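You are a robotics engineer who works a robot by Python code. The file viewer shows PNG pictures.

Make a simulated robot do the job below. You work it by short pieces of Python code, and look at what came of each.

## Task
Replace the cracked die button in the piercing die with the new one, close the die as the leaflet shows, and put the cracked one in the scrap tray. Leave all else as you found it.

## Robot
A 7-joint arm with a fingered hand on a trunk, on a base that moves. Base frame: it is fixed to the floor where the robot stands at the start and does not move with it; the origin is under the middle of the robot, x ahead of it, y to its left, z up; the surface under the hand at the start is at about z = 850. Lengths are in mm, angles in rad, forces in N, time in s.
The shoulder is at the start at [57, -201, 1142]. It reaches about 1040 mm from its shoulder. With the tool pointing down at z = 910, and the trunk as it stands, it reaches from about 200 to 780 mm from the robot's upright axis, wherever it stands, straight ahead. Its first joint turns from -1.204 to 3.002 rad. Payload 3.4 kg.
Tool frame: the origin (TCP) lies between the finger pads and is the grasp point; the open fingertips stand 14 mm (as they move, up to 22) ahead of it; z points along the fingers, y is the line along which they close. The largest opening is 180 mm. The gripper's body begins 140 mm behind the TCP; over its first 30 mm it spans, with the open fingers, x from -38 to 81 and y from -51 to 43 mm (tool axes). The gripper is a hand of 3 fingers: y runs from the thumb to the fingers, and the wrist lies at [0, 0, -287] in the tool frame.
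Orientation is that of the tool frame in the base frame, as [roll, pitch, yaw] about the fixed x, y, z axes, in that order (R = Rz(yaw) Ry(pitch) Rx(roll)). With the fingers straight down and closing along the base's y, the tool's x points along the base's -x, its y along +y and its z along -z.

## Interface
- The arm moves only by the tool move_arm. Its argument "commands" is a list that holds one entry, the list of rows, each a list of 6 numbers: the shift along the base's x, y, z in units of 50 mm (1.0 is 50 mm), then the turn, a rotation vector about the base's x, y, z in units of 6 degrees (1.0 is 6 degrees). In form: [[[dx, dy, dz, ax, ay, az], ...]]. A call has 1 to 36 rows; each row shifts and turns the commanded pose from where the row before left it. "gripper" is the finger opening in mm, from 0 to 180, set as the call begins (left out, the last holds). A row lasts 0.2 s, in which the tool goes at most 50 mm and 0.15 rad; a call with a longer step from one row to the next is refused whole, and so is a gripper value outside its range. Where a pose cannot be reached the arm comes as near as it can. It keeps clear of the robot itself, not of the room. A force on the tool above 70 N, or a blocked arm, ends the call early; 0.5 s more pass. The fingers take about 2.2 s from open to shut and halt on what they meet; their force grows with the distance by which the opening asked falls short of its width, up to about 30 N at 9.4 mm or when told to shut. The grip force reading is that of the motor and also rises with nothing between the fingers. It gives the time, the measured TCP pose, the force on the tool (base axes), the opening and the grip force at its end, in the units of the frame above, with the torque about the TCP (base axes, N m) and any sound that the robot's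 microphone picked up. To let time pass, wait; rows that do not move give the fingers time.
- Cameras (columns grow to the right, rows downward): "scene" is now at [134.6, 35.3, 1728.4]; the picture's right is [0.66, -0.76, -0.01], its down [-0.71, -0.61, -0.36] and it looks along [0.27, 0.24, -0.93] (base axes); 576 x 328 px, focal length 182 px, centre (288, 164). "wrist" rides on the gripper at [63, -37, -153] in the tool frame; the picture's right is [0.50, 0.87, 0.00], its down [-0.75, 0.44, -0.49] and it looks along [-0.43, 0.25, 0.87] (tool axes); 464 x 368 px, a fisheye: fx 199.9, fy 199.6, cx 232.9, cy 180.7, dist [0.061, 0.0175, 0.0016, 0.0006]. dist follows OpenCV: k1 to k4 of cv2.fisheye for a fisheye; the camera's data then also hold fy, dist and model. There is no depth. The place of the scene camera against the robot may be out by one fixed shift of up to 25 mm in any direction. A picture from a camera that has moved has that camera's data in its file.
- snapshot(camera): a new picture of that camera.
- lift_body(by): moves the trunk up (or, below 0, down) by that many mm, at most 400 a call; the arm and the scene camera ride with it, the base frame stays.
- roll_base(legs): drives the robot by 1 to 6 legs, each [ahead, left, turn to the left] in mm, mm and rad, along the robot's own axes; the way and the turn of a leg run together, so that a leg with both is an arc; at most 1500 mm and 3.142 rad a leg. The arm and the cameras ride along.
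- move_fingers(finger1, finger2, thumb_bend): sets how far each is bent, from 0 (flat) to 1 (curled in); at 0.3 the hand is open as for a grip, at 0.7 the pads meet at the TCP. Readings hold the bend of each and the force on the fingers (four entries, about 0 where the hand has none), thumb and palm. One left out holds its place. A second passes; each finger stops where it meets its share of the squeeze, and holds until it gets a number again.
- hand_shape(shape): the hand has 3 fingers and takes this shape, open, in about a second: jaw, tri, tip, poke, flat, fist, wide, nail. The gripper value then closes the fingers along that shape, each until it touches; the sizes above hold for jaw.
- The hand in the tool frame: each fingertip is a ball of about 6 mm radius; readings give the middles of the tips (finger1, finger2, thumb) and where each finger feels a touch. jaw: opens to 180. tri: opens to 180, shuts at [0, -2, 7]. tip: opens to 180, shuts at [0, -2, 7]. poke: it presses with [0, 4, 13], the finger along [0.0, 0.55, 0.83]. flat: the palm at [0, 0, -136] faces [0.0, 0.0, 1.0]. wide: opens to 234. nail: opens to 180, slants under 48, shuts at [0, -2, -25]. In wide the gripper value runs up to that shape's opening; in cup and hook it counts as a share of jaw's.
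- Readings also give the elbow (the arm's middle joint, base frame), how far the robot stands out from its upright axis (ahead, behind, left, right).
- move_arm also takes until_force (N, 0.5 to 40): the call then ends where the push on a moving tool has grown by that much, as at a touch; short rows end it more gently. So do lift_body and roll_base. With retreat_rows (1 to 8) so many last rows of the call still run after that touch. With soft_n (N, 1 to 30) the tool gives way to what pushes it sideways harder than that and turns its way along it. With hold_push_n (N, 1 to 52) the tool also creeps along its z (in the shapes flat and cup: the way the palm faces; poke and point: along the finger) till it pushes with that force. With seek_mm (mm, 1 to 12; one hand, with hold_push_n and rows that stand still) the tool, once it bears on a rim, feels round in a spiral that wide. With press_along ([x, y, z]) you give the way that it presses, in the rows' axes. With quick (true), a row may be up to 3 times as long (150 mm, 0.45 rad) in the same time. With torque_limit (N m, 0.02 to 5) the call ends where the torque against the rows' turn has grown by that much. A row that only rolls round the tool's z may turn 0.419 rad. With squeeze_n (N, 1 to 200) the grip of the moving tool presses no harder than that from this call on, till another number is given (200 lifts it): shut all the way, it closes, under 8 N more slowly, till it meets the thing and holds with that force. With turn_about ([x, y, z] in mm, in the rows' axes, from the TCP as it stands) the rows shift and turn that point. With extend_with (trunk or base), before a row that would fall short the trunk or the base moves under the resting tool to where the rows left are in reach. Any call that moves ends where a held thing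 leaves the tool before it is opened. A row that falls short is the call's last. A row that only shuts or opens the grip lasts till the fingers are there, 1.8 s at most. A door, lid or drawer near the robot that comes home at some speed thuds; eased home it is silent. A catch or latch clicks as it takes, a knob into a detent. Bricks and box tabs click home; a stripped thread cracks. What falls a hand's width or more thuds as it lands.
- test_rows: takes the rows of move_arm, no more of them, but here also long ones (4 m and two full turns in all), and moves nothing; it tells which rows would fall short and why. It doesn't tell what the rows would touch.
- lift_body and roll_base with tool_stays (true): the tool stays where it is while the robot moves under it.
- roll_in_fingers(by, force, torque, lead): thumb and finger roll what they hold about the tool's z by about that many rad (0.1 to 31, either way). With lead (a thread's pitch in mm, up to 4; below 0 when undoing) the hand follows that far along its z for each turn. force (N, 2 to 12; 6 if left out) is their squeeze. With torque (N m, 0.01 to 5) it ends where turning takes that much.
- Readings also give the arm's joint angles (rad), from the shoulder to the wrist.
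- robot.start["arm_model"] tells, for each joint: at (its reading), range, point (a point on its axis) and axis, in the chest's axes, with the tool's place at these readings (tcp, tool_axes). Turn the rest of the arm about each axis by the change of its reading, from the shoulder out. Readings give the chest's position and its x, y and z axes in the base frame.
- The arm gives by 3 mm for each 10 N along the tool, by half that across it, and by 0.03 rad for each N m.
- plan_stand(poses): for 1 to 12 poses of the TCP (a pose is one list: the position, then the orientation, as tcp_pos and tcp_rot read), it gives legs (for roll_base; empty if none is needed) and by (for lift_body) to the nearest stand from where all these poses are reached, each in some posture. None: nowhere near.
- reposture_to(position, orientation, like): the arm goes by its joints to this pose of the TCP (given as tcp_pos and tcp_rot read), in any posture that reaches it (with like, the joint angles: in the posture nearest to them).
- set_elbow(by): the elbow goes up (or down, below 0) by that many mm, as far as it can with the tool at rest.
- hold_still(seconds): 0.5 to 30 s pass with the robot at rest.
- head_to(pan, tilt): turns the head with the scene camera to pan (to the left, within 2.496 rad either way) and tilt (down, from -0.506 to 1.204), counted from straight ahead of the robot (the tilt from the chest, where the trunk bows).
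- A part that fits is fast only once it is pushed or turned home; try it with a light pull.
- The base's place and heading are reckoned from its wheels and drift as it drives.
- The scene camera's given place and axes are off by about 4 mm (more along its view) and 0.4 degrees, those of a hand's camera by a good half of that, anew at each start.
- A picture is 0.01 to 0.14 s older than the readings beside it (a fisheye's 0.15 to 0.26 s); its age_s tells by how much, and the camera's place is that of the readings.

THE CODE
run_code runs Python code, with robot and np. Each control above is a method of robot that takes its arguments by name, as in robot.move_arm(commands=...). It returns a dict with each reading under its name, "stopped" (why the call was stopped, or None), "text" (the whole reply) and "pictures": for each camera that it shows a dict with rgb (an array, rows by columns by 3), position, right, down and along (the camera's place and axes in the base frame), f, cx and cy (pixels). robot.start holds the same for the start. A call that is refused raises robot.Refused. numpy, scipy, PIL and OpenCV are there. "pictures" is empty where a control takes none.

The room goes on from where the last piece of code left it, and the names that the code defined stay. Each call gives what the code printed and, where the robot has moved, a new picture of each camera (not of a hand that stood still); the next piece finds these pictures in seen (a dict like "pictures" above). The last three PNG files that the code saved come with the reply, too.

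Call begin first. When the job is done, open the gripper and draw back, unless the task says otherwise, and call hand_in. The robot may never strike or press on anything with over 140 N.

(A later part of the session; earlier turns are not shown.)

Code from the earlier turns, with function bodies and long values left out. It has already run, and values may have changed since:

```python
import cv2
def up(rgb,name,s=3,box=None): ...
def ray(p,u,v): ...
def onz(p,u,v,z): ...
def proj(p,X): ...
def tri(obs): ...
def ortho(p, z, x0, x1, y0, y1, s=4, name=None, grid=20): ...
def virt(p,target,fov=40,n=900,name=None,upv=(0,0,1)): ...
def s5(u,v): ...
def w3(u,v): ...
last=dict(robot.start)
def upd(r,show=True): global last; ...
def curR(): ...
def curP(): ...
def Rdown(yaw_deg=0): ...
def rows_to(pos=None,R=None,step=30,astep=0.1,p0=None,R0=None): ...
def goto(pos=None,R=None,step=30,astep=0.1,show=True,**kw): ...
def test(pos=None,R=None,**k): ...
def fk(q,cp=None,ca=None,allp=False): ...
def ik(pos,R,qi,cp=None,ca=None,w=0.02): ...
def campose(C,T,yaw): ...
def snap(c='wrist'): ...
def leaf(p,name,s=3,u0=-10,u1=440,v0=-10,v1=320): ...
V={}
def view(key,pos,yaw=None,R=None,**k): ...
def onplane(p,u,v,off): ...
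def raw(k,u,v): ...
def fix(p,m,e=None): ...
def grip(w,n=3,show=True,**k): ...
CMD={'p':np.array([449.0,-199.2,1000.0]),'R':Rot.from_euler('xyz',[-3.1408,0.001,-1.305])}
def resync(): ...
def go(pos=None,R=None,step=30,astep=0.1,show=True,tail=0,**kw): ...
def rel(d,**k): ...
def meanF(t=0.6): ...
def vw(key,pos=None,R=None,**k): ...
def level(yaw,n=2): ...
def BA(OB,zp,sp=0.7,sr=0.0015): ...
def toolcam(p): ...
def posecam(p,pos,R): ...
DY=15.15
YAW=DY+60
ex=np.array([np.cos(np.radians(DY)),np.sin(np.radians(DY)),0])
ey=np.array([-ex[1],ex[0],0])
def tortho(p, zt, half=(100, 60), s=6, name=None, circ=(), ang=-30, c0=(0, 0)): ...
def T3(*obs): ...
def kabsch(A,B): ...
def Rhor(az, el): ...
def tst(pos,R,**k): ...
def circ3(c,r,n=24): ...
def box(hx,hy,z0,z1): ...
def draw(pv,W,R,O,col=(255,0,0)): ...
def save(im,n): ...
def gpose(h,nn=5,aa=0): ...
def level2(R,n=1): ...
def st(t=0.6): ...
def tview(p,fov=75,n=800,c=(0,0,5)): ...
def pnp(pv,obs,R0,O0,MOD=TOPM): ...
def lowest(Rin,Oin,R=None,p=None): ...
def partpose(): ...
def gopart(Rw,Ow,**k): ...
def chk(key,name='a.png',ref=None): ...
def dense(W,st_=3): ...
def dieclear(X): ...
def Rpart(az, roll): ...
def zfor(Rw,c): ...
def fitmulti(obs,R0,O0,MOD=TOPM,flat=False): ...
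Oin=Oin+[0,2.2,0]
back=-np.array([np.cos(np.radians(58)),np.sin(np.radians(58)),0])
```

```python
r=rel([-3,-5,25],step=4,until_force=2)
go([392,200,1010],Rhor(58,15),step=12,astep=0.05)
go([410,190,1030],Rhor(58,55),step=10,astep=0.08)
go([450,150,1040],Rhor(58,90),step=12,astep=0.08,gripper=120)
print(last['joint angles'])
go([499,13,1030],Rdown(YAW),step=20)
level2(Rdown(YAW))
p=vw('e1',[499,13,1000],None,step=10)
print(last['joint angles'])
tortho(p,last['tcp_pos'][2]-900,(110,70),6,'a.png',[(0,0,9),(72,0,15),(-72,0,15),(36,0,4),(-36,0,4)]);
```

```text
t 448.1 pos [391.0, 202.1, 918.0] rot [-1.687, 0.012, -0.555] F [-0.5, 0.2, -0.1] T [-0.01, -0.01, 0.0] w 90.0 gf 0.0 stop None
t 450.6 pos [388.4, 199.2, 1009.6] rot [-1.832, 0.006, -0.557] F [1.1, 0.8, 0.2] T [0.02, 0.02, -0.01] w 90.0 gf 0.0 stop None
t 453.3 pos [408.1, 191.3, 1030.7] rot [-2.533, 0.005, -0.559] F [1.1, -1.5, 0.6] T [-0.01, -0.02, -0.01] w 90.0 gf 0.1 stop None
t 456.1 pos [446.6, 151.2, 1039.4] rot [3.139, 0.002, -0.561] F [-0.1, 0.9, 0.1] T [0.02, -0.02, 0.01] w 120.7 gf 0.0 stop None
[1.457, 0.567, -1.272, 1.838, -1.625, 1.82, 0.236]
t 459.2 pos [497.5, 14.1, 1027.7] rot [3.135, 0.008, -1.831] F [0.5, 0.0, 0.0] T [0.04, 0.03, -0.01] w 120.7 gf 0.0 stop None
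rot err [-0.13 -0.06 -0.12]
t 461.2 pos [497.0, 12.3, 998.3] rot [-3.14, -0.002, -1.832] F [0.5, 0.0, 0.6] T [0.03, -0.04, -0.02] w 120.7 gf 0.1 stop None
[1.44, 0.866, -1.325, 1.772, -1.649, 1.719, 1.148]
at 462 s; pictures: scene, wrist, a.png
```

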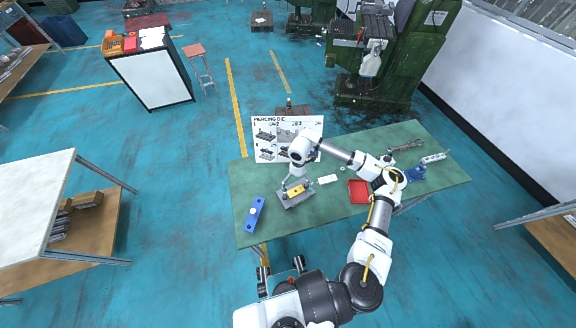

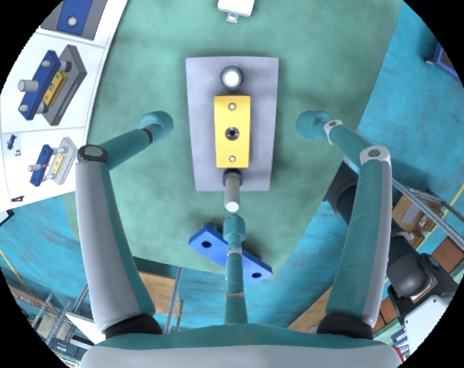

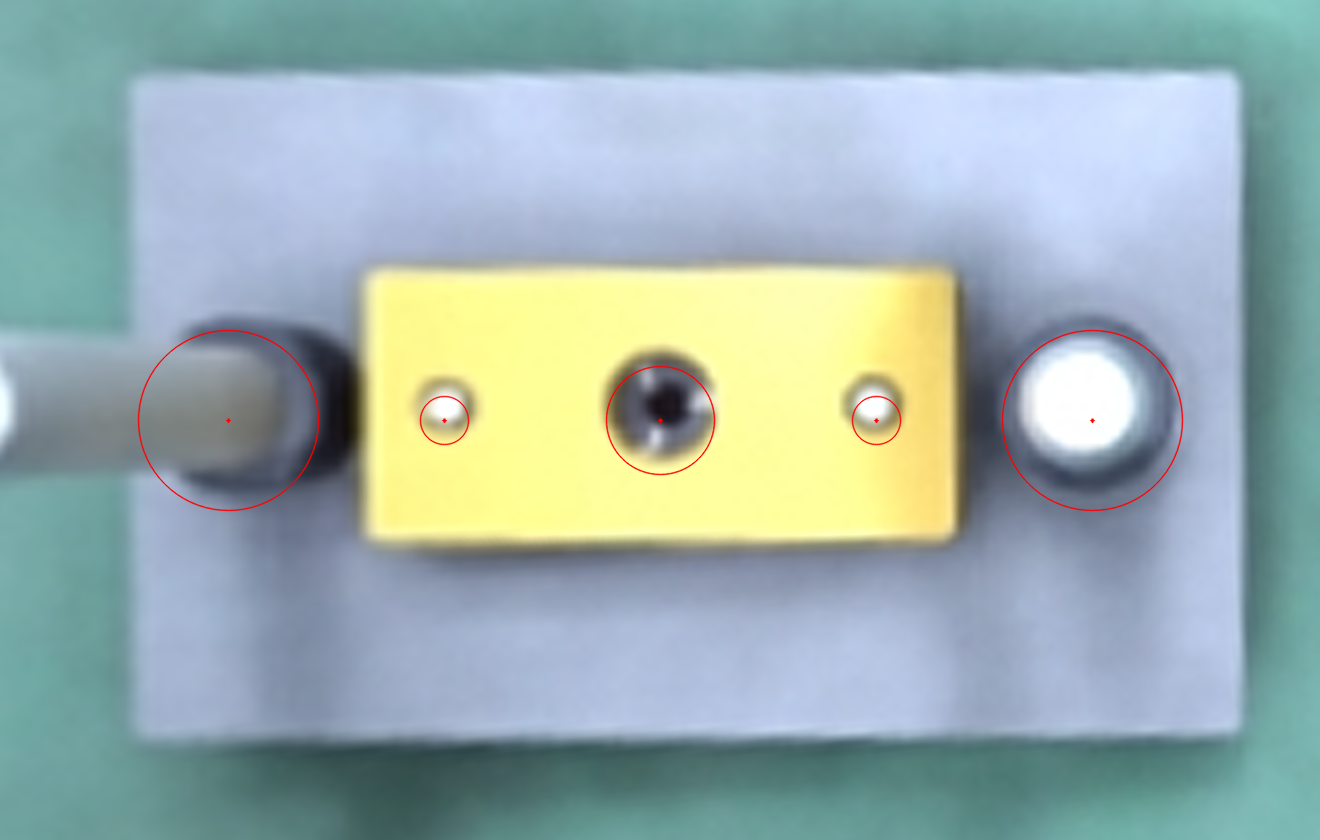

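```python
# die centre as seen from the hand, in commanded coordinates
Dc=CMD['p']+2.5*ex;Dc[2]=0;print(Dc)
YS=DY+90
go([*(Dc+ex*(-10))[:2],1000],Rdown(YS),gripper=88);level2(Rdown(YS))
p=vw('e2',[*(Dc+ex*(-10))[:2],935],None,step=8,until_force=3)
print(last['fingertips'])
def torS(p,zt,name=None,c=-10,s=7,half=(95,50),extra=()):
    # right = -ey (tool x), up = +ex (tool -y)
    im=tortho(p,zt,half,s,None,[(0,-c,9),(36,-c,4.5),(-36,-c,4.5)]+list(extra),ang=0,c0=(0,-c))
    cv2.rectangle(im,(int((half[0]-50)*s),int((half[1]-23)*s)),(int((half[0]+50)*s),int((half[1]+23)*s)),(255,0,0),1)
    if name:save(im,name)
    return im
torS(p,last['tcp_pos'][2]-900,'a.png');print(Rdown(YS).apply([1,0,0]),-ey)
```

```text
[501.41  13.65   0.  ]
t 463.4 pos [489.6, 10.9, 998.1] rot [-3.138, -0.003, -1.305] F [-0.5, -0.2, 0.3] T [0.02, -0.01, -0.02] w 87.8 gf 0.0 stop None
rot err [-0.13 -0.19 -0.15]
t 467.2 pos [488.9, 11.7, 932.9] rot [-3.139, -0.003, -1.309] F [-0.1, -0.4, 0.1] T [0.01, 0.0, 0.02] w 87.9 gf 0.0 stop None
[[42.6, 25.3, 6.6], [-44.3, 24.4, 7.2], [0.4, -50.0, 7.4]]
[ 0.26 -0.97  0.  ] [ 0.26 -0.97 -0.  ]
at 468 s; pictures: scene, wrist, a.png
```

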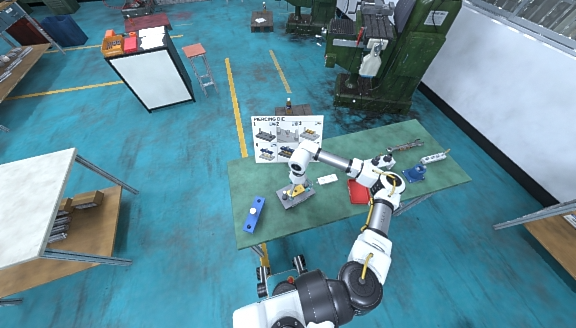

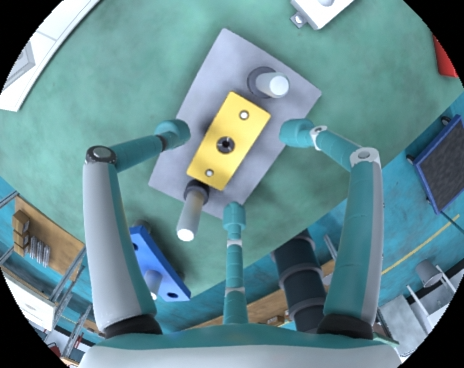

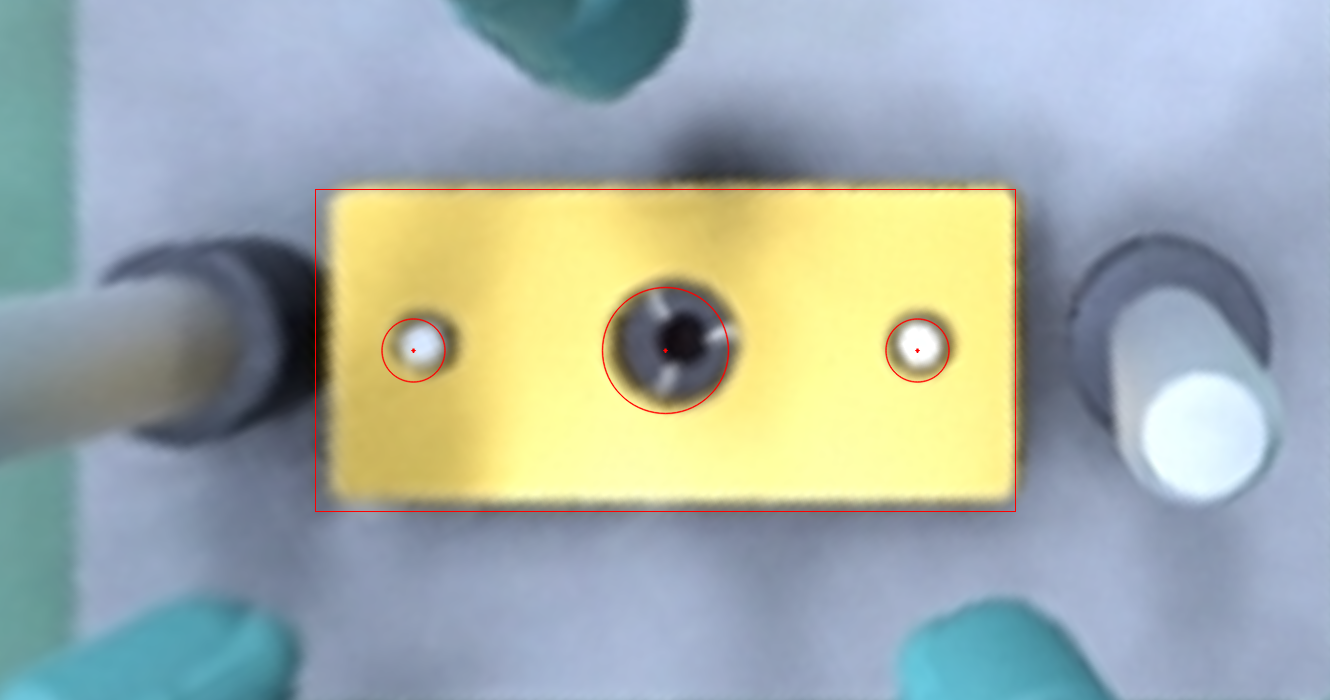

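```python
rel(0.8*(-ey)+1.0*ex,show=False)
xy=CMD['p'][:2].copy();Rk=CMD['R']
go([*xy,905],step=4,until_force=2.5)
r=go([*xy,888],step=1,until_force=2.5)
st();zb=last['tcp_pos'][2];print('touch',zb)
def keep(xy,Rk):CMD['p'][:2]=xy;CMD['R']=Rk
keep(xy,Rk)
rel([0,0,1.8],step=1,show=False);st();print(last['tcp_pos'])
grip(72,4)
grip(0,10,squeeze_n=8);st(1)
vw('e3',show=False);torS(V['e3'],-4,'a.png');
```

```text
t 470.3 pos [491.5, 12.2, 903.8] rot [-3.139, -0.004, -1.305] F [-0.5, 0.6, 0.5] T [0.02, 0.0, 0.05] w 87.9 gf 0.0 stop None
t 473.3 pos [492.1, 10.8, 893.4] rot [-3.14, -0.002, -1.308] F [0.1, 0.8, 1.0] T [0.02, 0.02, -0.01] w 87.9 gf 0.0 stop stopped in row 13: the force on the tool changed by as much as was asked; the commanded pose now lies on the row's line, as far along as the tool got
F [-0.15  0.32  1.33] T [0.05, 0.06, -0.01] ff [0.0, 1.0, 0.0, 0.0, 0.0, 0.0] tips [[42.6, 25.3, 6.6], [-44.3, 24.4, 7.2], [0.4, -50.0, 7.4]] touch [None, [-45.3, 25.8, 14.5], None] bend [0.51, 0.5, 0.5] None
touch 893.5
F [-0.2  -0.05 -0.19] T [0.03, 0.01, 0.01] ff [0.0, 0.0, 0.0, 0.1, 0.0, 0.0] tips [[42.6, 25.3, 6.6], [-44.2, 24.4, 7.0], [0.4, -50.0, 7.4]] touch None bend [0.51, 0.5, 0.5] None
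[491.2, 10.7, 896.4]
w 71.4 gf 0.0 tips [[35.8, 21.5, 6.9], [-36.9, 20.7, 8.1], [-0.5, -42.1, 7.0]] ff [0.1, 0.0, 0.0, 0.1, 0.0, 0.1] F [0.9, -0.1, -0.7] T [0.02, -0.01, 0.03] None
w 55.1 gf 7.7 tips [[24.1, 17.0, 5.8], [-24.3, 17.1, 6.6], [0.1, -36.7, 7.5]] ff [6.0, 6.5, 0.1, 0.1, 10.8, 0.0] F [-1.5, -0.6, -0.1] T [0.0, 0.03, 0.02] None
F [-1.93 -0.1   0.15] T [0.0, 0.06, 0.01] ff [6.2, 6.6, 0.1, 0.1, 10.7, 0.1] tips [[24.1, 17.0, 5.8], [-24.3, 17.1, 6.6], [0.1, -36.7, 7.5]] touch [[24.1, 12.4, 6.3], [-24.4, 13.4, 6.9], [0.2, -33.3, 6.5]] bend [0.6, 0.6, 0.56] None
at 482 s; pictures: scene, wrist, a.png
```

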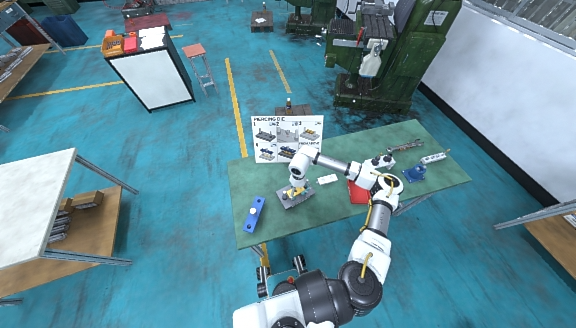

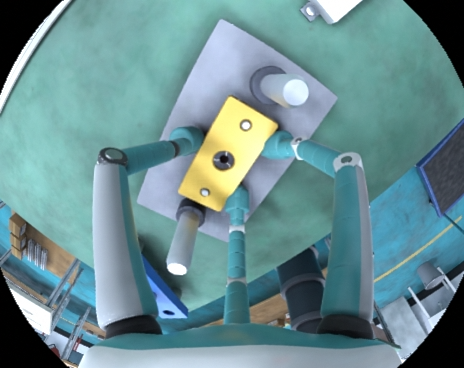

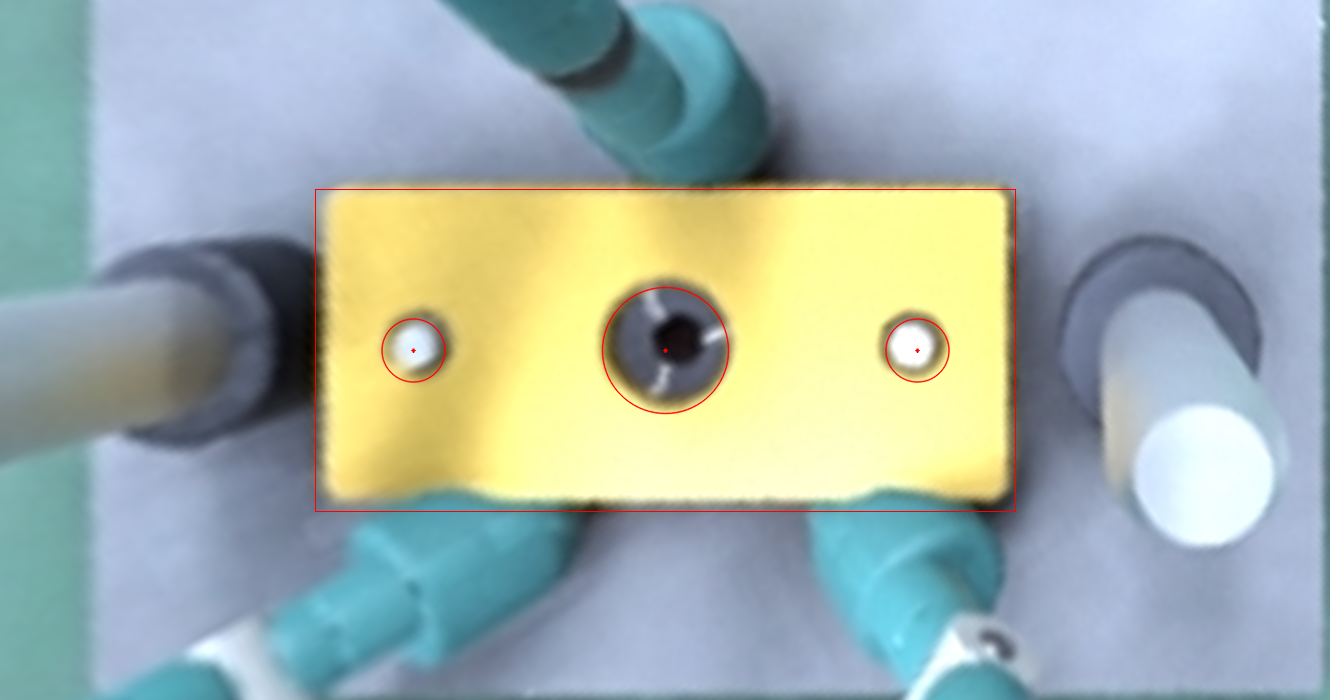

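```python
rel(-0.6*ex,show=False);st()
G_str=CMD['p'].copy();R_str=CMD['R']
for i in range(4):
    r=rel([0,0,2],step=1,show=False);st()
    if r['stopped']:break
vw('e4',show=False)
save(np.vstack([torS(V[k],-2) for k in('e3','e4')]),'a.png')
```

```text
F [-1.84 -0.3  -0.27] T [-0.01, 0.04, 0.0] ff [6.1, 6.7, 0.1, 0.0, 10.7, 0.0] tips [[24.1, 17.0, 5.8], [-24.3, 17.1, 6.6], [0.1, -36.7, 7.5]] touch [[24.4, 13.1, 6.3], [-24.4, 13.4, 6.7], [-0.2, -33.1, 7.2]] bend [0.6, 0.6, 0.56] None
F [-1.4   1.2  -3.35] T [0.0, 0.06, 0.02] ff [5.8, 6.3, 0.1, 0.0, 10.9, 0.0] tips [[23.4, 16.4, 5.3], [-24.1, 15.8, 7.2], [0.1, -36.7, 7.5]] touch [[23.9, 11.8, 6.4], [-24.9, 11.9, 6.4], [0.0, -33.7, 6.7]] bend [0.6, 0.6, 0.56] None
F [-3.21  1.52 -6.18] T [0.01, 0.01, -0.01] ff [6.5, 6.9, 0.0, 0.0, 10.4, 0.0] tips [[23.4, 16.4, 5.3], [-24.2, 16.1, 6.1], [0.1, -36.7, 7.5]] touch [[23.6, 11.8, 6.3], [-24.4, 13.2, 6.3], [0.4, -34.0, 7.2]] bend [0.6, 0.6, 0.56] None
F [-3.66  1.38 -7.14] T [-0.01, 0.11, 0.02] ff [6.6, 6.8, 0.0, 0.1, 10.4, 0.0] tips [[24.2, 17.1, 5.6], [-24.2, 16.1, 6.1], [0.1, -36.7, 7.5]] touch [[23.6, 11.9, 5.9], [-24.2, 12.9, 6.7], [-0.1, -32.7, 6.8]] bend [0.6, 0.6, 0.56] None
F [-4.43 -0.45 -7.52] T [-0.03, 0.11, 0.0] ff [6.6, 7.4, 0.0, 0.0, 9.7, 0.1] tips [[24.2, 17.1, 5.6], [-24.1, 17.3, 6.4], [0.1, -36.7, 7.5]] touch [[23.4, 13.1, 5.9], [-23.9, 13.0, 5.7], [-0.5, -33.7, 7.8]] bend [0.6, 0.6, 0.56] None
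at 488 s; pictures: scene, wrist, a.png
```

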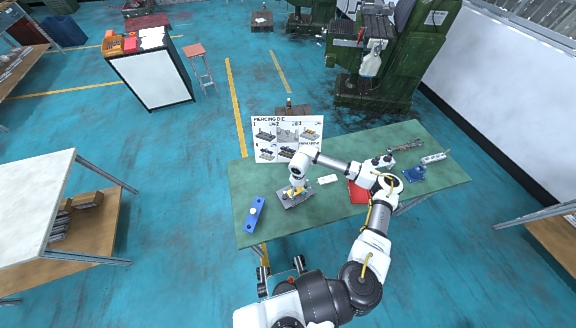

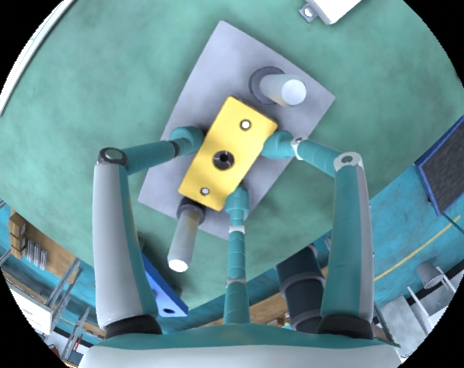

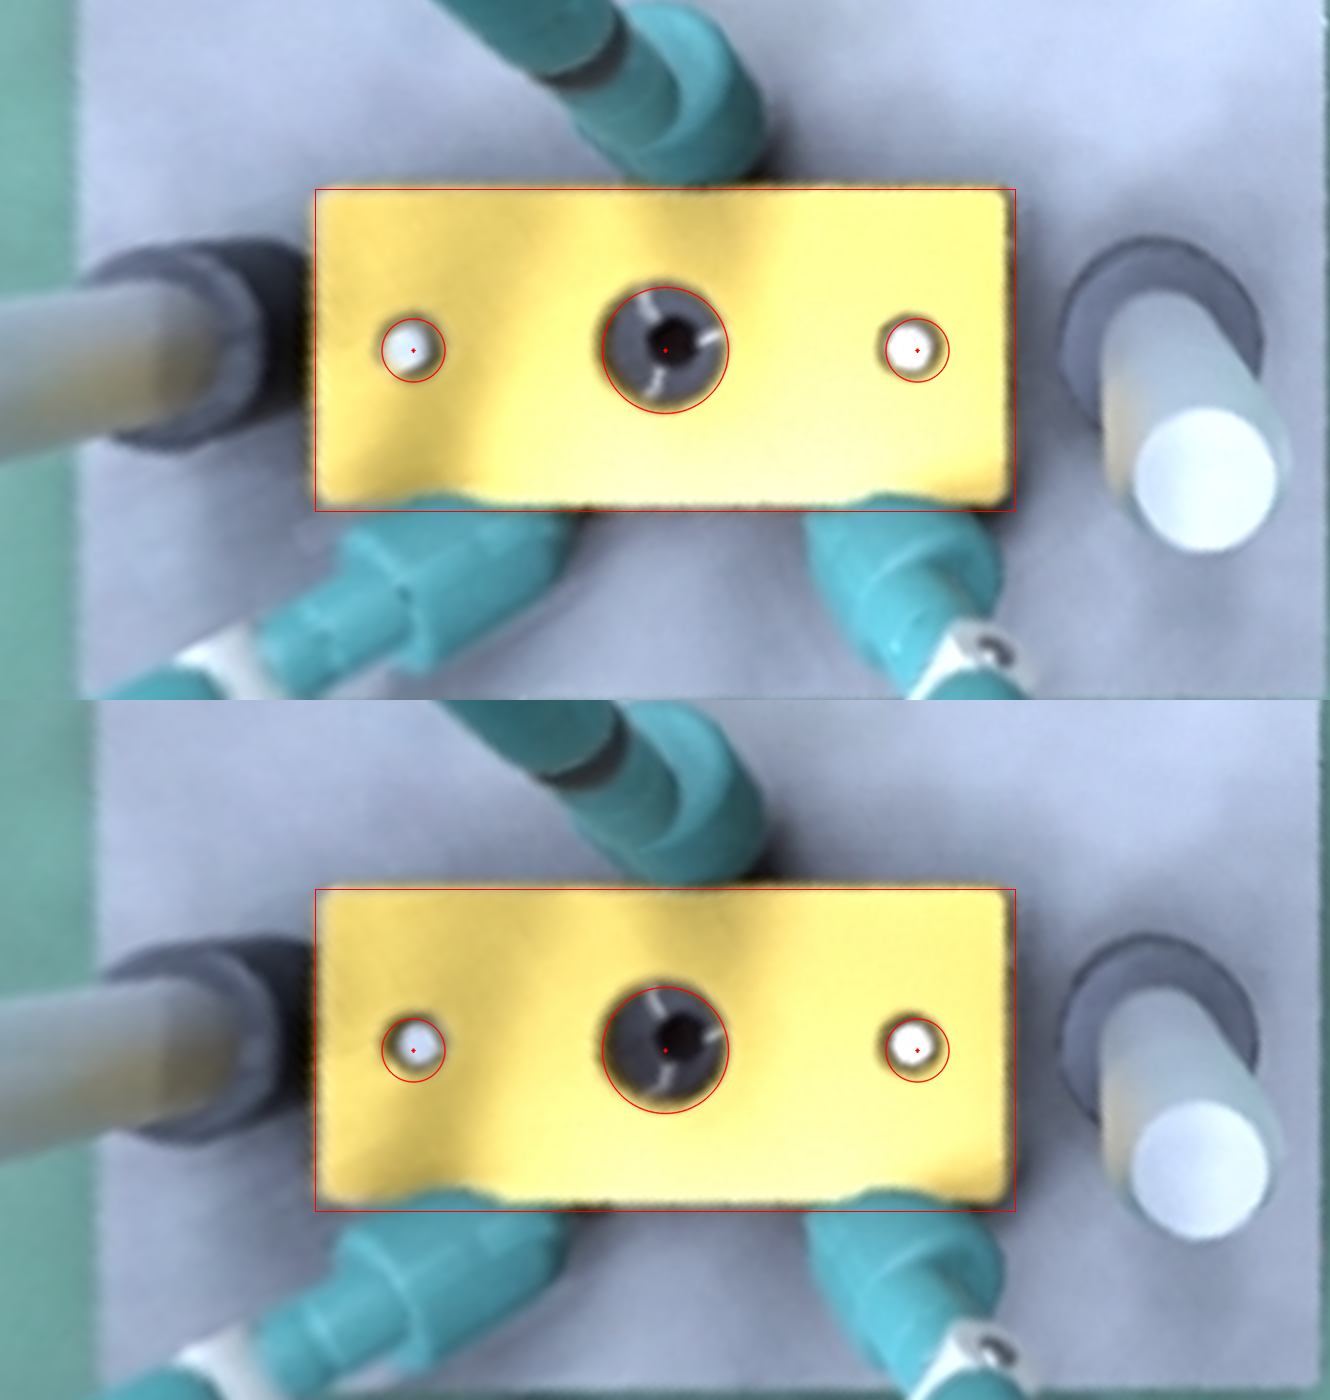

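```python
def relax(n=4,g=0.35,tol=0.6):
    for i in range(n):
        F=meanF()
        if np.hypot(F[0],F[1])<tol:break
        d=np.clip(F*g,-1.2,1.2);d[2]=0
        r=rel(d,show=False)
    return F
print(relax(),CMD['p'],last['tcp_pos']);st()
for i in range(5):
    r=rel([0,0,3.5],step=1,show=False);F=relax(3);print(F,CMD['p'],last['tcp_pos'],last['finger forces'],last.get('touch'))
    if r['stopped']:break
vw('e5',show=False)
save(np.vstack([torS(V[k],-2) for k in('e4','e5')]),'a.png')
```

```text
[ 0.83  0.3  -5.92] [490.26  10.11 903.2 ] [488.0, 9.9, 901.8]
F [ 0.04 -0.04 -5.71] T [-0.03, 0.04, 0.02] ff [5.9, 6.0, 0.0, 0.1, 11.7, 0.0] tips [[24.5, 16.1, 6.0], [-24.4, 15.5, 6.2], [-0.1, -38.9, 7.1]] touch [[25.3, 11.6, 7.1], [-23.4, 12.4, 7.6], [-0.4, -34.0, 7.3]] bend [0.6, 0.6, 0.56] None
[-0.34 -0.32 -5.59] [489.77  10.07 906.7 ] [489.4, 10.3, 905.9] [5.7, 6.0, 0.0, 0.0, 11.6, 0.0] [[25.1, 11.5, 7.3], [-24.0, 12.6, 7.8], [-0.5, -33.3, 7.0]]
[ 0.16  0.29 -5.75] [490.05  10.3  910.2 ] [488.2, 10.1, 908.9] [5.8, 5.8, 0.1, 0.0, 11.7, 0.0] [[25.6, 10.9, 7.7], [-24.1, 11.8, 6.8], [-0.4, -33.4, 6.4]]
[ 0.82  0.68 -5.21] [490.8   11.04 913.7 ] [488.5, 11.0, 911.6] [5.6, 5.5, 0.0, 0.1, 12.2, 0.0] [[24.7, 10.8, 7.8], [-23.3, 12.1, 7.6], [-0.4, -34.8, 7.6]]
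[-0.22 -0.39 -5.66] [490.8   11.04 917.2 ] [489.7, 12.6, 916.8] [5.7, 6.0, 0.0, 0.1, 11.7, 0.0] [[24.5, 11.1, 6.5], [-24.1, 12.2, 7.3], [0.6, -34.1, 7.3]]
[-0.03  0.05 -5.88] [490.8   11.04 920.7 ] [490.1, 10.9, 921.9] [5.7, 6.1, 0.0, 0.1, 11.7, 0.0] [[25.2, 10.7, 7.0], [-24.5, 12.1, 7.2], [0.0, -34.2, 7.3]]
at 506 s; pictures: scene, wrist, a.png
```

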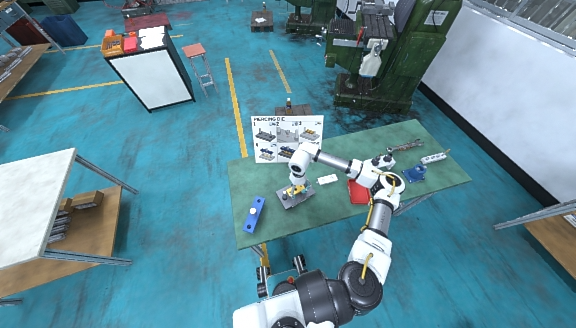

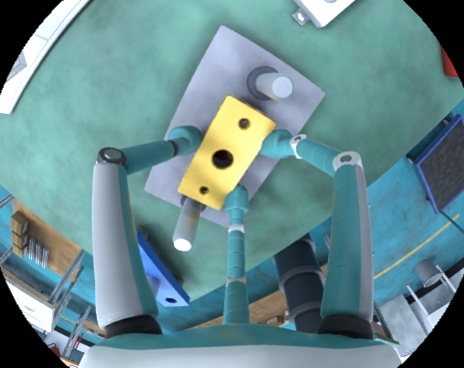

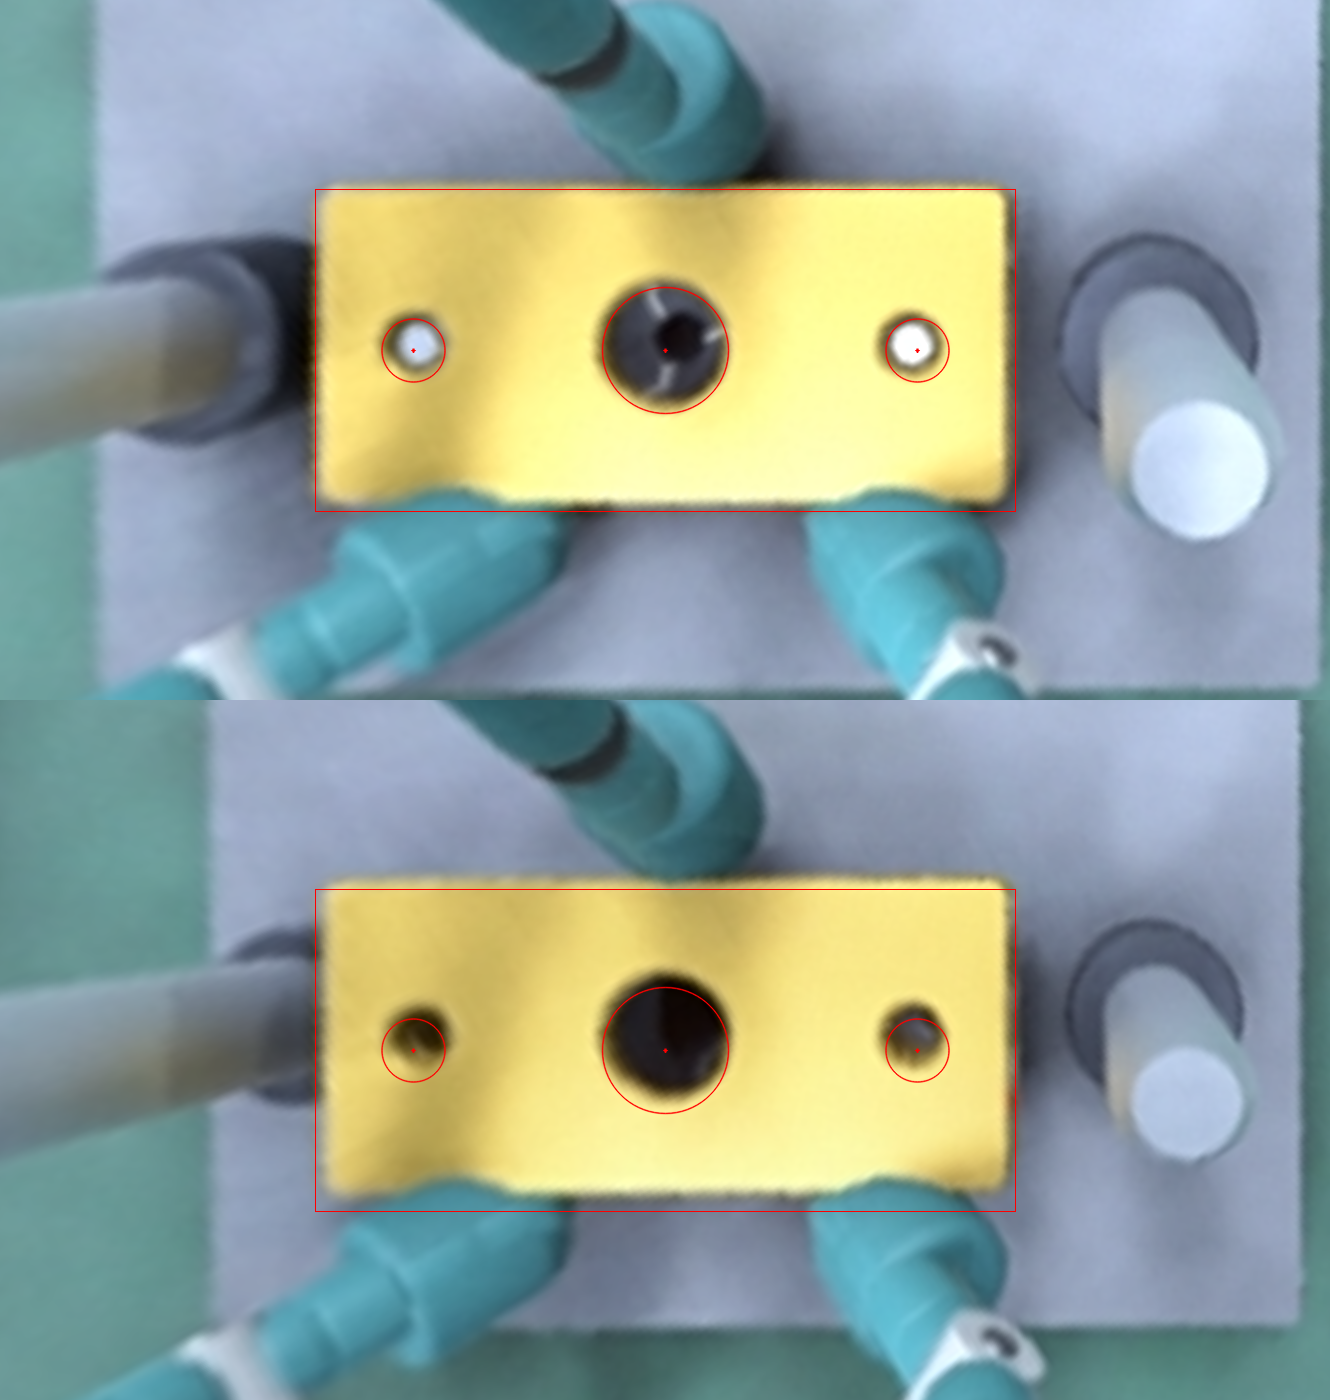

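```python
r=rel([0,0,5],step=1.5,show=False);st()
S_above=CMD['p'].copy();vw('e6',show=False)
r=rel(-ex*20,step=2,until_force=3)
if not r['stopped']:
    r=rel(-ex*113,step=5);st()
    r=go([*CMD['p'][:2],875],step=4);st()
    for i in range(10):
        r=rel([0,0,-1.5],step=1,show=False);F=meanF();print(round(CMD['p'][2],1),last['tcp_pos'],F,r['stopped'])
        if F[2]>-0.8 or r['stopped']:break
vw('e7',show=False)
save(np.vstack([torS(V[k],-2) for k in('e6','e7')]),'a.png')
```

```text
F [ 0.03  0.19 -5.32] T [-0.05, 0.02, 0.0] ff [5.7, 5.9, 0.0, 0.0, 11.8, 0.0] tips [[24.7, 16.0, 6.6], [-24.4, 15.5, 6.2], [-0.1, -38.9, 7.1]] touch [[25.4, 10.8, 6.6], [-23.8, 12.3, 6.6], [-0.2, -33.6, 7.0]] bend [0.6, 0.6, 0.56] None
t 511.9 pos [470.1, 5.2, 927.2] rot [3.14, -0.003, -1.308] F [0.1, -1.0, -4.8] T [-0.04, 0.06, -0.03] w 55.7 gf 8.0 stop None
t 516.9 pos [362.1, -24.2, 926.0] rot [3.14, -0.003, -1.308] F [-0.1, -0.1, -5.6] T [0.01, 0.05, 0.01] w 55.7 gf 8.0 stop None
F [ 0.11  0.01 -5.84] T [0.01, 0.08, -0.03] ff [5.8, 6.0, 0.0, 0.1, 11.7, 0.0] tips [[24.7, 16.0, 6.6], [-24.4, 15.5, 6.2], [-0.1, -38.9, 7.1]] touch [[25.0, 11.3, 7.2], [-24.4, 12.3, 7.4], [-0.5, -34.1, 7.0]] bend [0.6, 0.6, 0.56] None
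t 520.6 pos [362.5, -23.3, 875.7] rot [3.138, -0.003, -1.308] F [1.1, -0.3, -5.9] T [-0.05, 0.09, 0.0] w 55.7 gf 8.1 stop None
F [ 0.32  0.08 -5.79] T [-0.01, 0.08, 0.0] ff [5.7, 5.9, 0.1, 0.1, 11.7, 0.0] tips [[24.7, 16.0, 6.6], [-24.4, 15.5, 6.2], [-0.1, -38.9, 7.1]] touch [[25.4, 11.2, 6.8], [-23.3, 12.7, 7.2], [0.0, -34.1, 6.7]] bend [0.6, 0.6, 0.56] None
873.5 [360.2, -22.2, 872.5] [-0.03 -0.33 -5.13] None
872.0 [362.5, -24.0, 871.7] [-0.1   0.16 -5.58] None
870.5 [361.9, -23.9, 869.8] [-0.2  -0.11 -5.8 ] None
869.0 [361.3, -24.7, 869.6] [-0.25 -0.13 -5.79] None
867.5 [361.0, -23.5, 867.8] [ 0.58 -0.71 -3.73] None
866.0 [361.1, -23.4, 867.5] [ 0.15 -0.52 -0.86] None
864.5 [362.0, -23.5, 867.3] [-0.78 -0.92  2.22] None
at 531 s; pictures: scene, wrist, a.png
```

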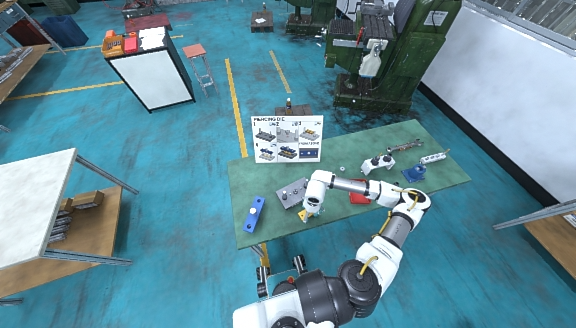

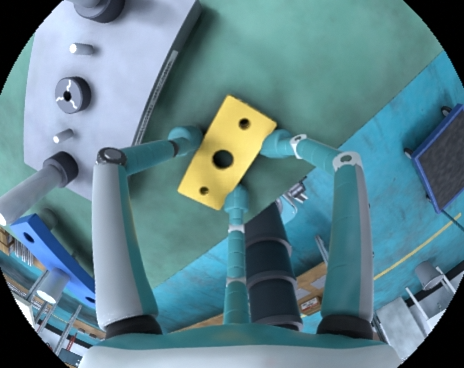

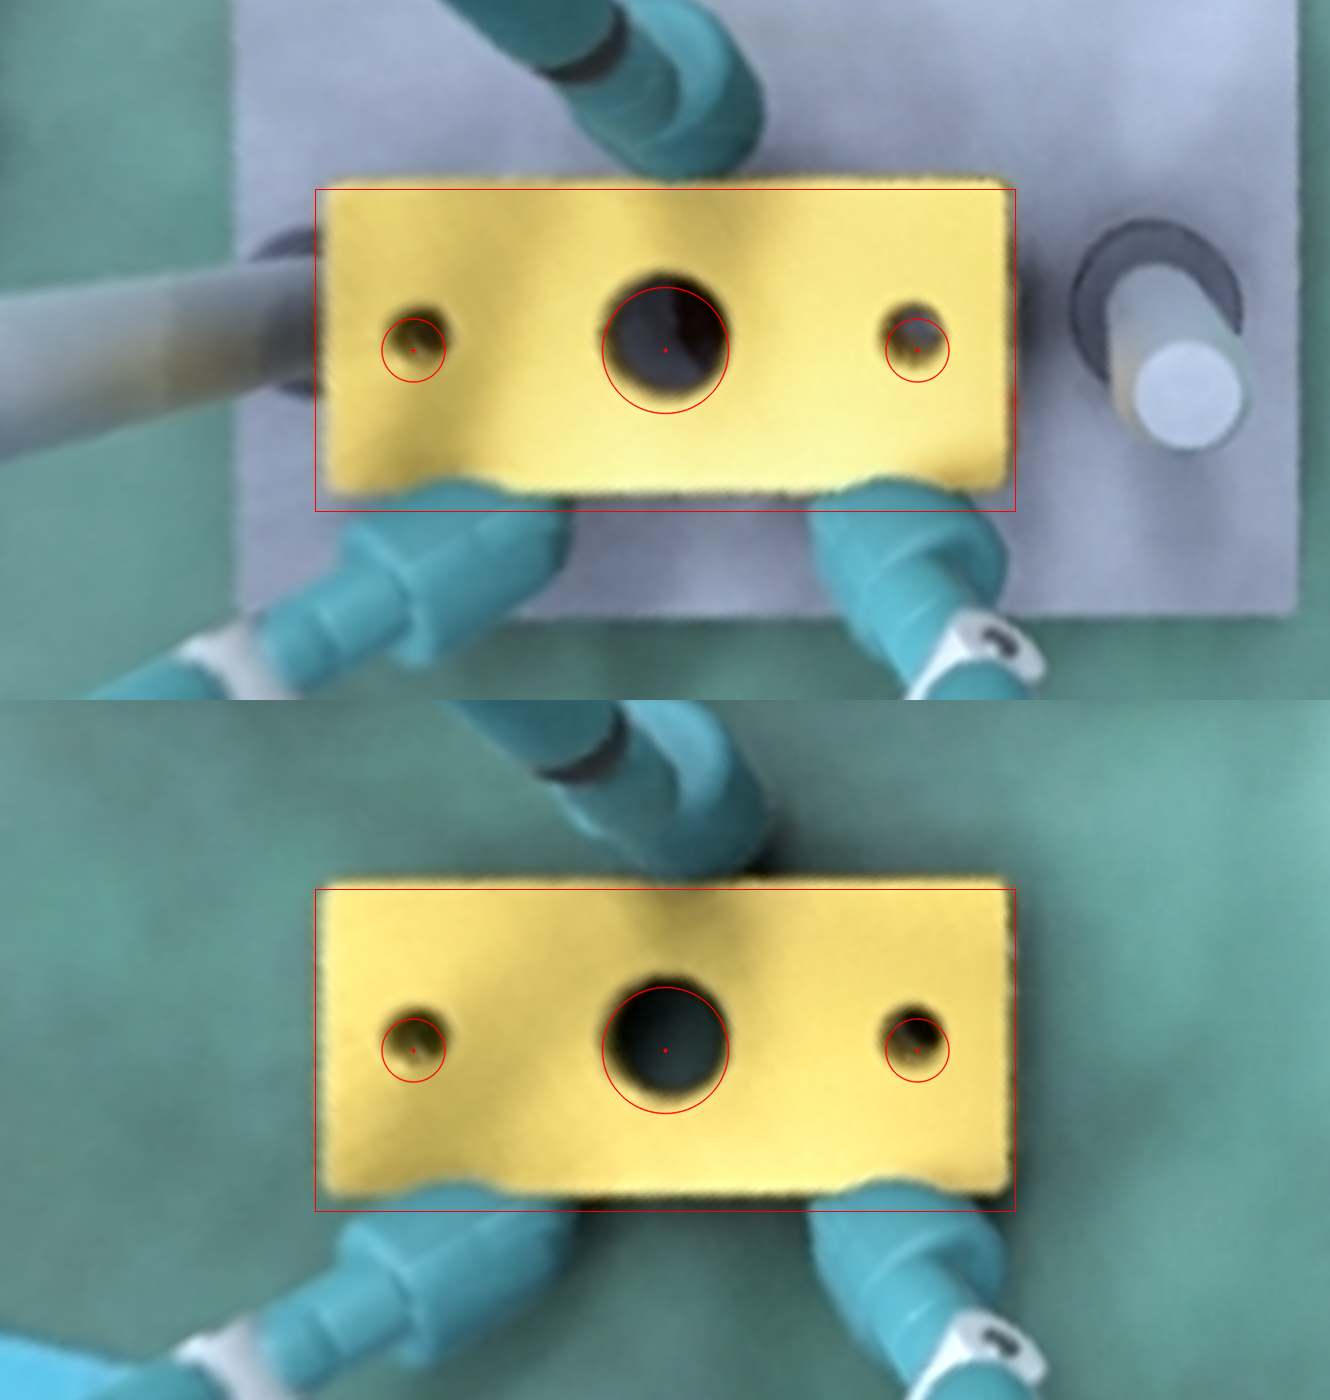

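```python
rel([0,0,0.7],show=False)
S_park=CMD['p'].copy()
grip(86,6)
r=rel([0,0,30],step=3,until_force=2)
go([*CMD['p'][:2],990],step=15)
Db=np.array([*(G_str+ex*10.0)[:2],0]);print(Db)
go([*Db[:2],990],step=20,gripper=44)
p=vw('c1',[*Db[:2],925],None,step=8,until_force=2)
tortho(p,last['tcp_pos'][2]-894,(55,40),12,'a.png',[(0,0,13.5),(36,0,4),(-36,0,4)],ang=0);
```

```text
w 85.7 gf 0.1 tips [[42.0, 25.5, 8.1], [-42.5, 24.9, 7.7], [-0.8, -50.0, 6.8]] ff [0.0, 0.1, 0.0, 0.1, 0.0, 0.1] F [0.1, -0.2, 0.6] T [0.03, -0.01, -0.04] None
t 536.9 pos [361.8, -23.6, 895.2] rot [3.14, -0.002, -1.306] F [0.0, -1.1, 0.3] T [0.0, 0.02, 0.0] w 85.7 gf 0.1 stop None
t 538.7 pos [361.3, -24.9, 989.4] rot [3.14, -0.002, -1.306] F [0.1, -0.8, -0.2] T [-0.01, 0.0, 0.01] w 85.7 gf 0.2 stop None
[502.01  12.99   0.  ]
t 540.8 pos [500.9, 11.7, 990.1] rot [3.139, -0.003, -1.307] F [-0.6, 0.2, 0.2] T [-0.01, 0.01, 0.01] w 41.8 gf 0.0 stop None
t 544.1 pos [500.0, 14.8, 925.4] rot [3.141, -0.004, -1.307] F [-0.3, 0.8, -0.7] T [0.02, 0.03, 0.02] w 41.8 gf 0.0 stop None
at 545 s; pictures: scene, wrist, a.png
```

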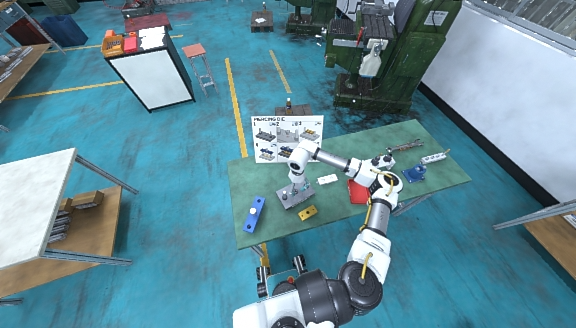

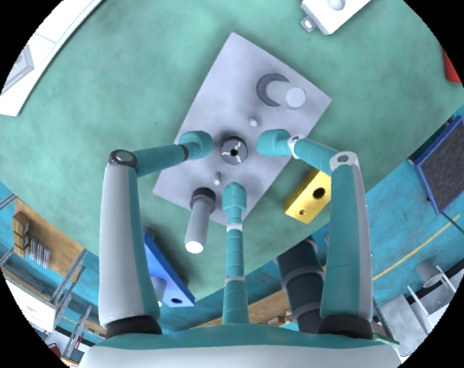

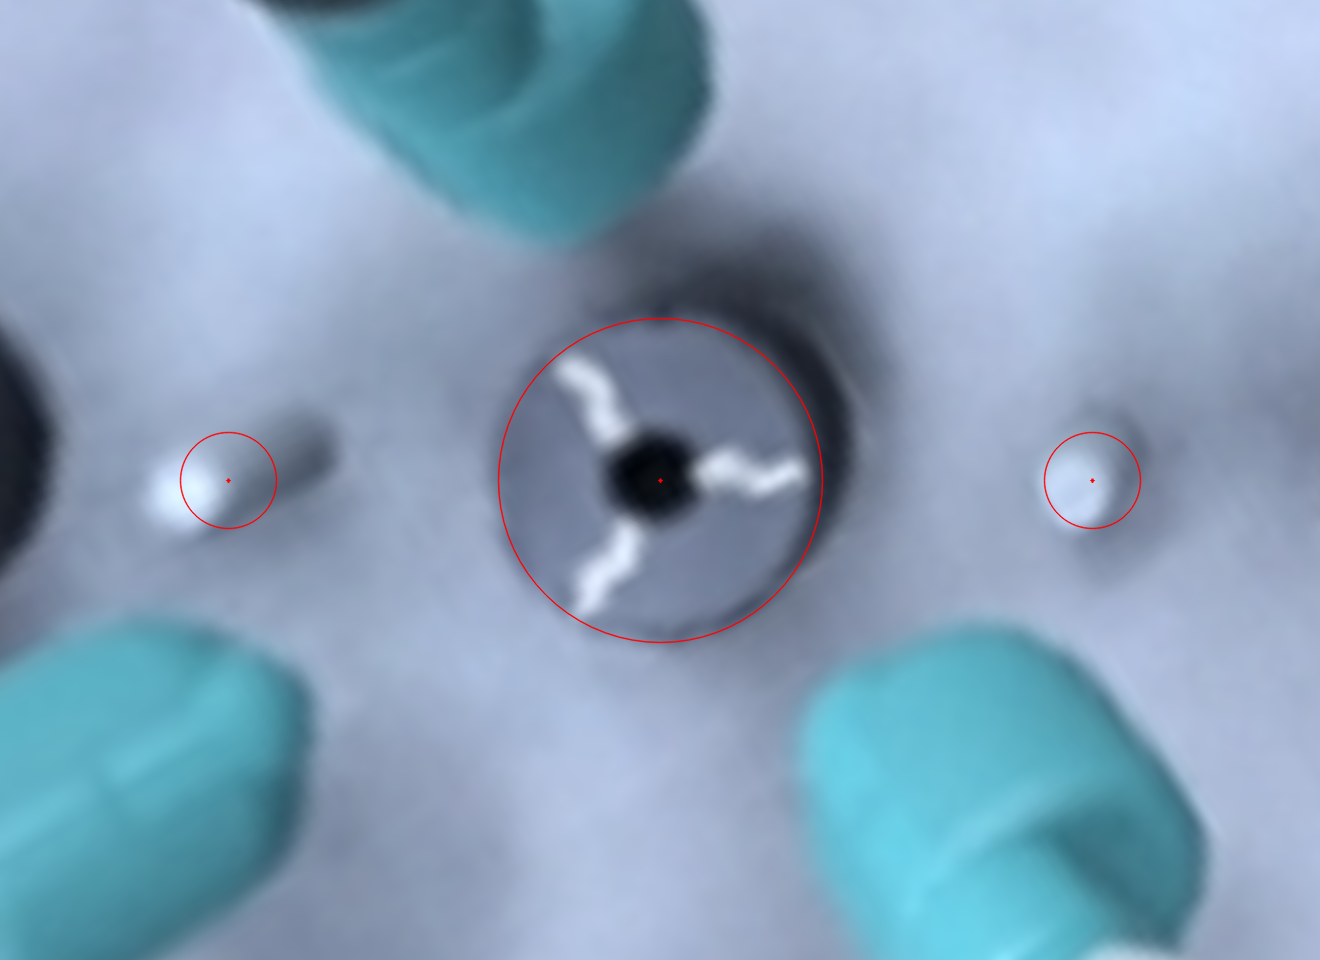

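```python
rel(0.3*ey,show=False)
xy=CMD['p'][:2].copy();Rk=CMD['R']
go([*xy,900],step=3,until_force=2)
r=go([*xy,890],step=0.7,until_force=2);st();keep(xy,Rk)
rel([0,0,1.0],step=1,show=False);st();print(last['tcp_pos'])
grip(0,8,squeeze_n=6);st(1)
print(relax(),CMD['p'])
G_btn=CMD['p'].copy()
vw('c2',show=False)
for i in range(3):
    r=rel([0,0,2],step=1,show=False);st()
    if r['stopped']:break
vw('c3',show=False)
def torB(p,zt,**k): return tortho(p,zt,(45,30),12,None,[(0,0,13.5),(0,0,4)],ang=0)
save(np.vstack([torB(V[k],2.5) for k in('c2','c3')]),'a.png')
```

```text
t 547.1 pos [500.2, 14.7, 899.2] rot [3.141, -0.004, -1.307] F [-0.4, 0.6, 0.2] T [0.0, 0.0, -0.02] w 41.8 gf 0.1 stop None
t 549.5 pos [500.9, 12.2, 895.2] rot [3.141, -0.004, -1.307] F [-0.4, -0.2, 1.2] T [0.0, 0.02, 0.01] w 44.6 gf 0.1 stop stopped in row 9: the force on the tool changed by as much as was asked; the commanded pose now lies on the row's line, as far along as the tool got
F [-0.21 -0.06  0.45] T [-0.04, 0.01, -0.01] ff [0.3, 0.3, 0.1, 0.0, 0.4, 0.0] tips [[24.0, 14.0, 6.4], [-24.8, 15.0, 7.1], [-0.5, -27.3, 7.7]] touch [[25.2, 15.4, 14.7], None, [-1.9, -30.0, 15.3]] bend [0.6, 0.6, 0.61] None
F [-0.04  0.14 -0.05] T [0.0, -0.01, 0.0] ff [0.1, 0.0, 0.1, 0.0, 0.0, 0.0] tips [[24.0, 14.0, 6.4], [-24.8, 15.0, 7.1], [0.1, -27.6, 7.8]] touch None bend [0.6, 0.6, 0.61] None
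[499.9, 11.6, 896.1]
w 23.1 gf 6.2 tips [[15.1, 8.2, 7.5], [-16.4, 9.9, 6.5], [0.4, -17.4, 6.4]] ff [4.8, 5.3, 0.0, 0.1, 7.4, 0.0] F [2.2, 0.0, 0.0] T [0.04, -0.02, 0.0] None
F [ 1.69  0.19 -0.13] T [0.0, -0.03, -0.03] ff [4.8, 5.3, 0.0, 0.0, 7.4, 0.0] tips [[15.1, 8.2, 7.5], [-16.4, 9.9, 6.5], [0.4, -17.4, 6.4]] touch [[11.1, 5.9, 7.1], [-14.1, 7.9, 7.4], [-0.3, -12.6, 6.5]] bend [0.66, 0.64, 0.65] None
[-0.08  0.01 -0.05] [502.83  13.43 896.2 ]
F [-0.78 -0.5  -0.85] T [-0.01, 0.0, 0.02] ff [4.8, 6.4, 0.0, 0.0, 6.4, 0.0] tips [[13.9, 8.3, 7.1], [-17.7, 9.9, 8.1], [-0.4, -16.7, 7.3]] touch [[10.8, 5.8, 6.7], [-13.5, 6.3, 6.9], [-1.2, -13.9, 7.1]] bend [0.66, 0.64, 0.66] None
F [-1.74 -1.33 -1.36] T [-0.03, 0.01, 0.04] ff [5.6, 5.7, 0.1, 0.0, 6.1, 0.0] tips [[15.7, 8.2, 6.8], [-16.8, 10.0, 7.2], [-0.4, -16.7, 7.3]] touch [[10.6, 5.9, 6.0], [-13.9, 8.1, 7.1], [-0.8, -12.7, 6.9]] bend [0.66, 0.64, 0.66] None
F [-0.94 -0.66 -1.08] T [-0.02, 0.01, 0.0] ff [5.4, 6.2, 0.0, 0.0, 5.9, 0.1] tips [[15.7, 8.2, 6.8], [-16.8, 10.0, 7.2], [-0.4, -16.7, 7.3]] touch [[11.6, 6.2, 6.8], [-13.4, 7.4, 7.4], [-1.0, -13.0, 6.9]] bend [0.66, 0.64, 0.66] None
at 564 s; pictures: scene, wrist, a.png
```

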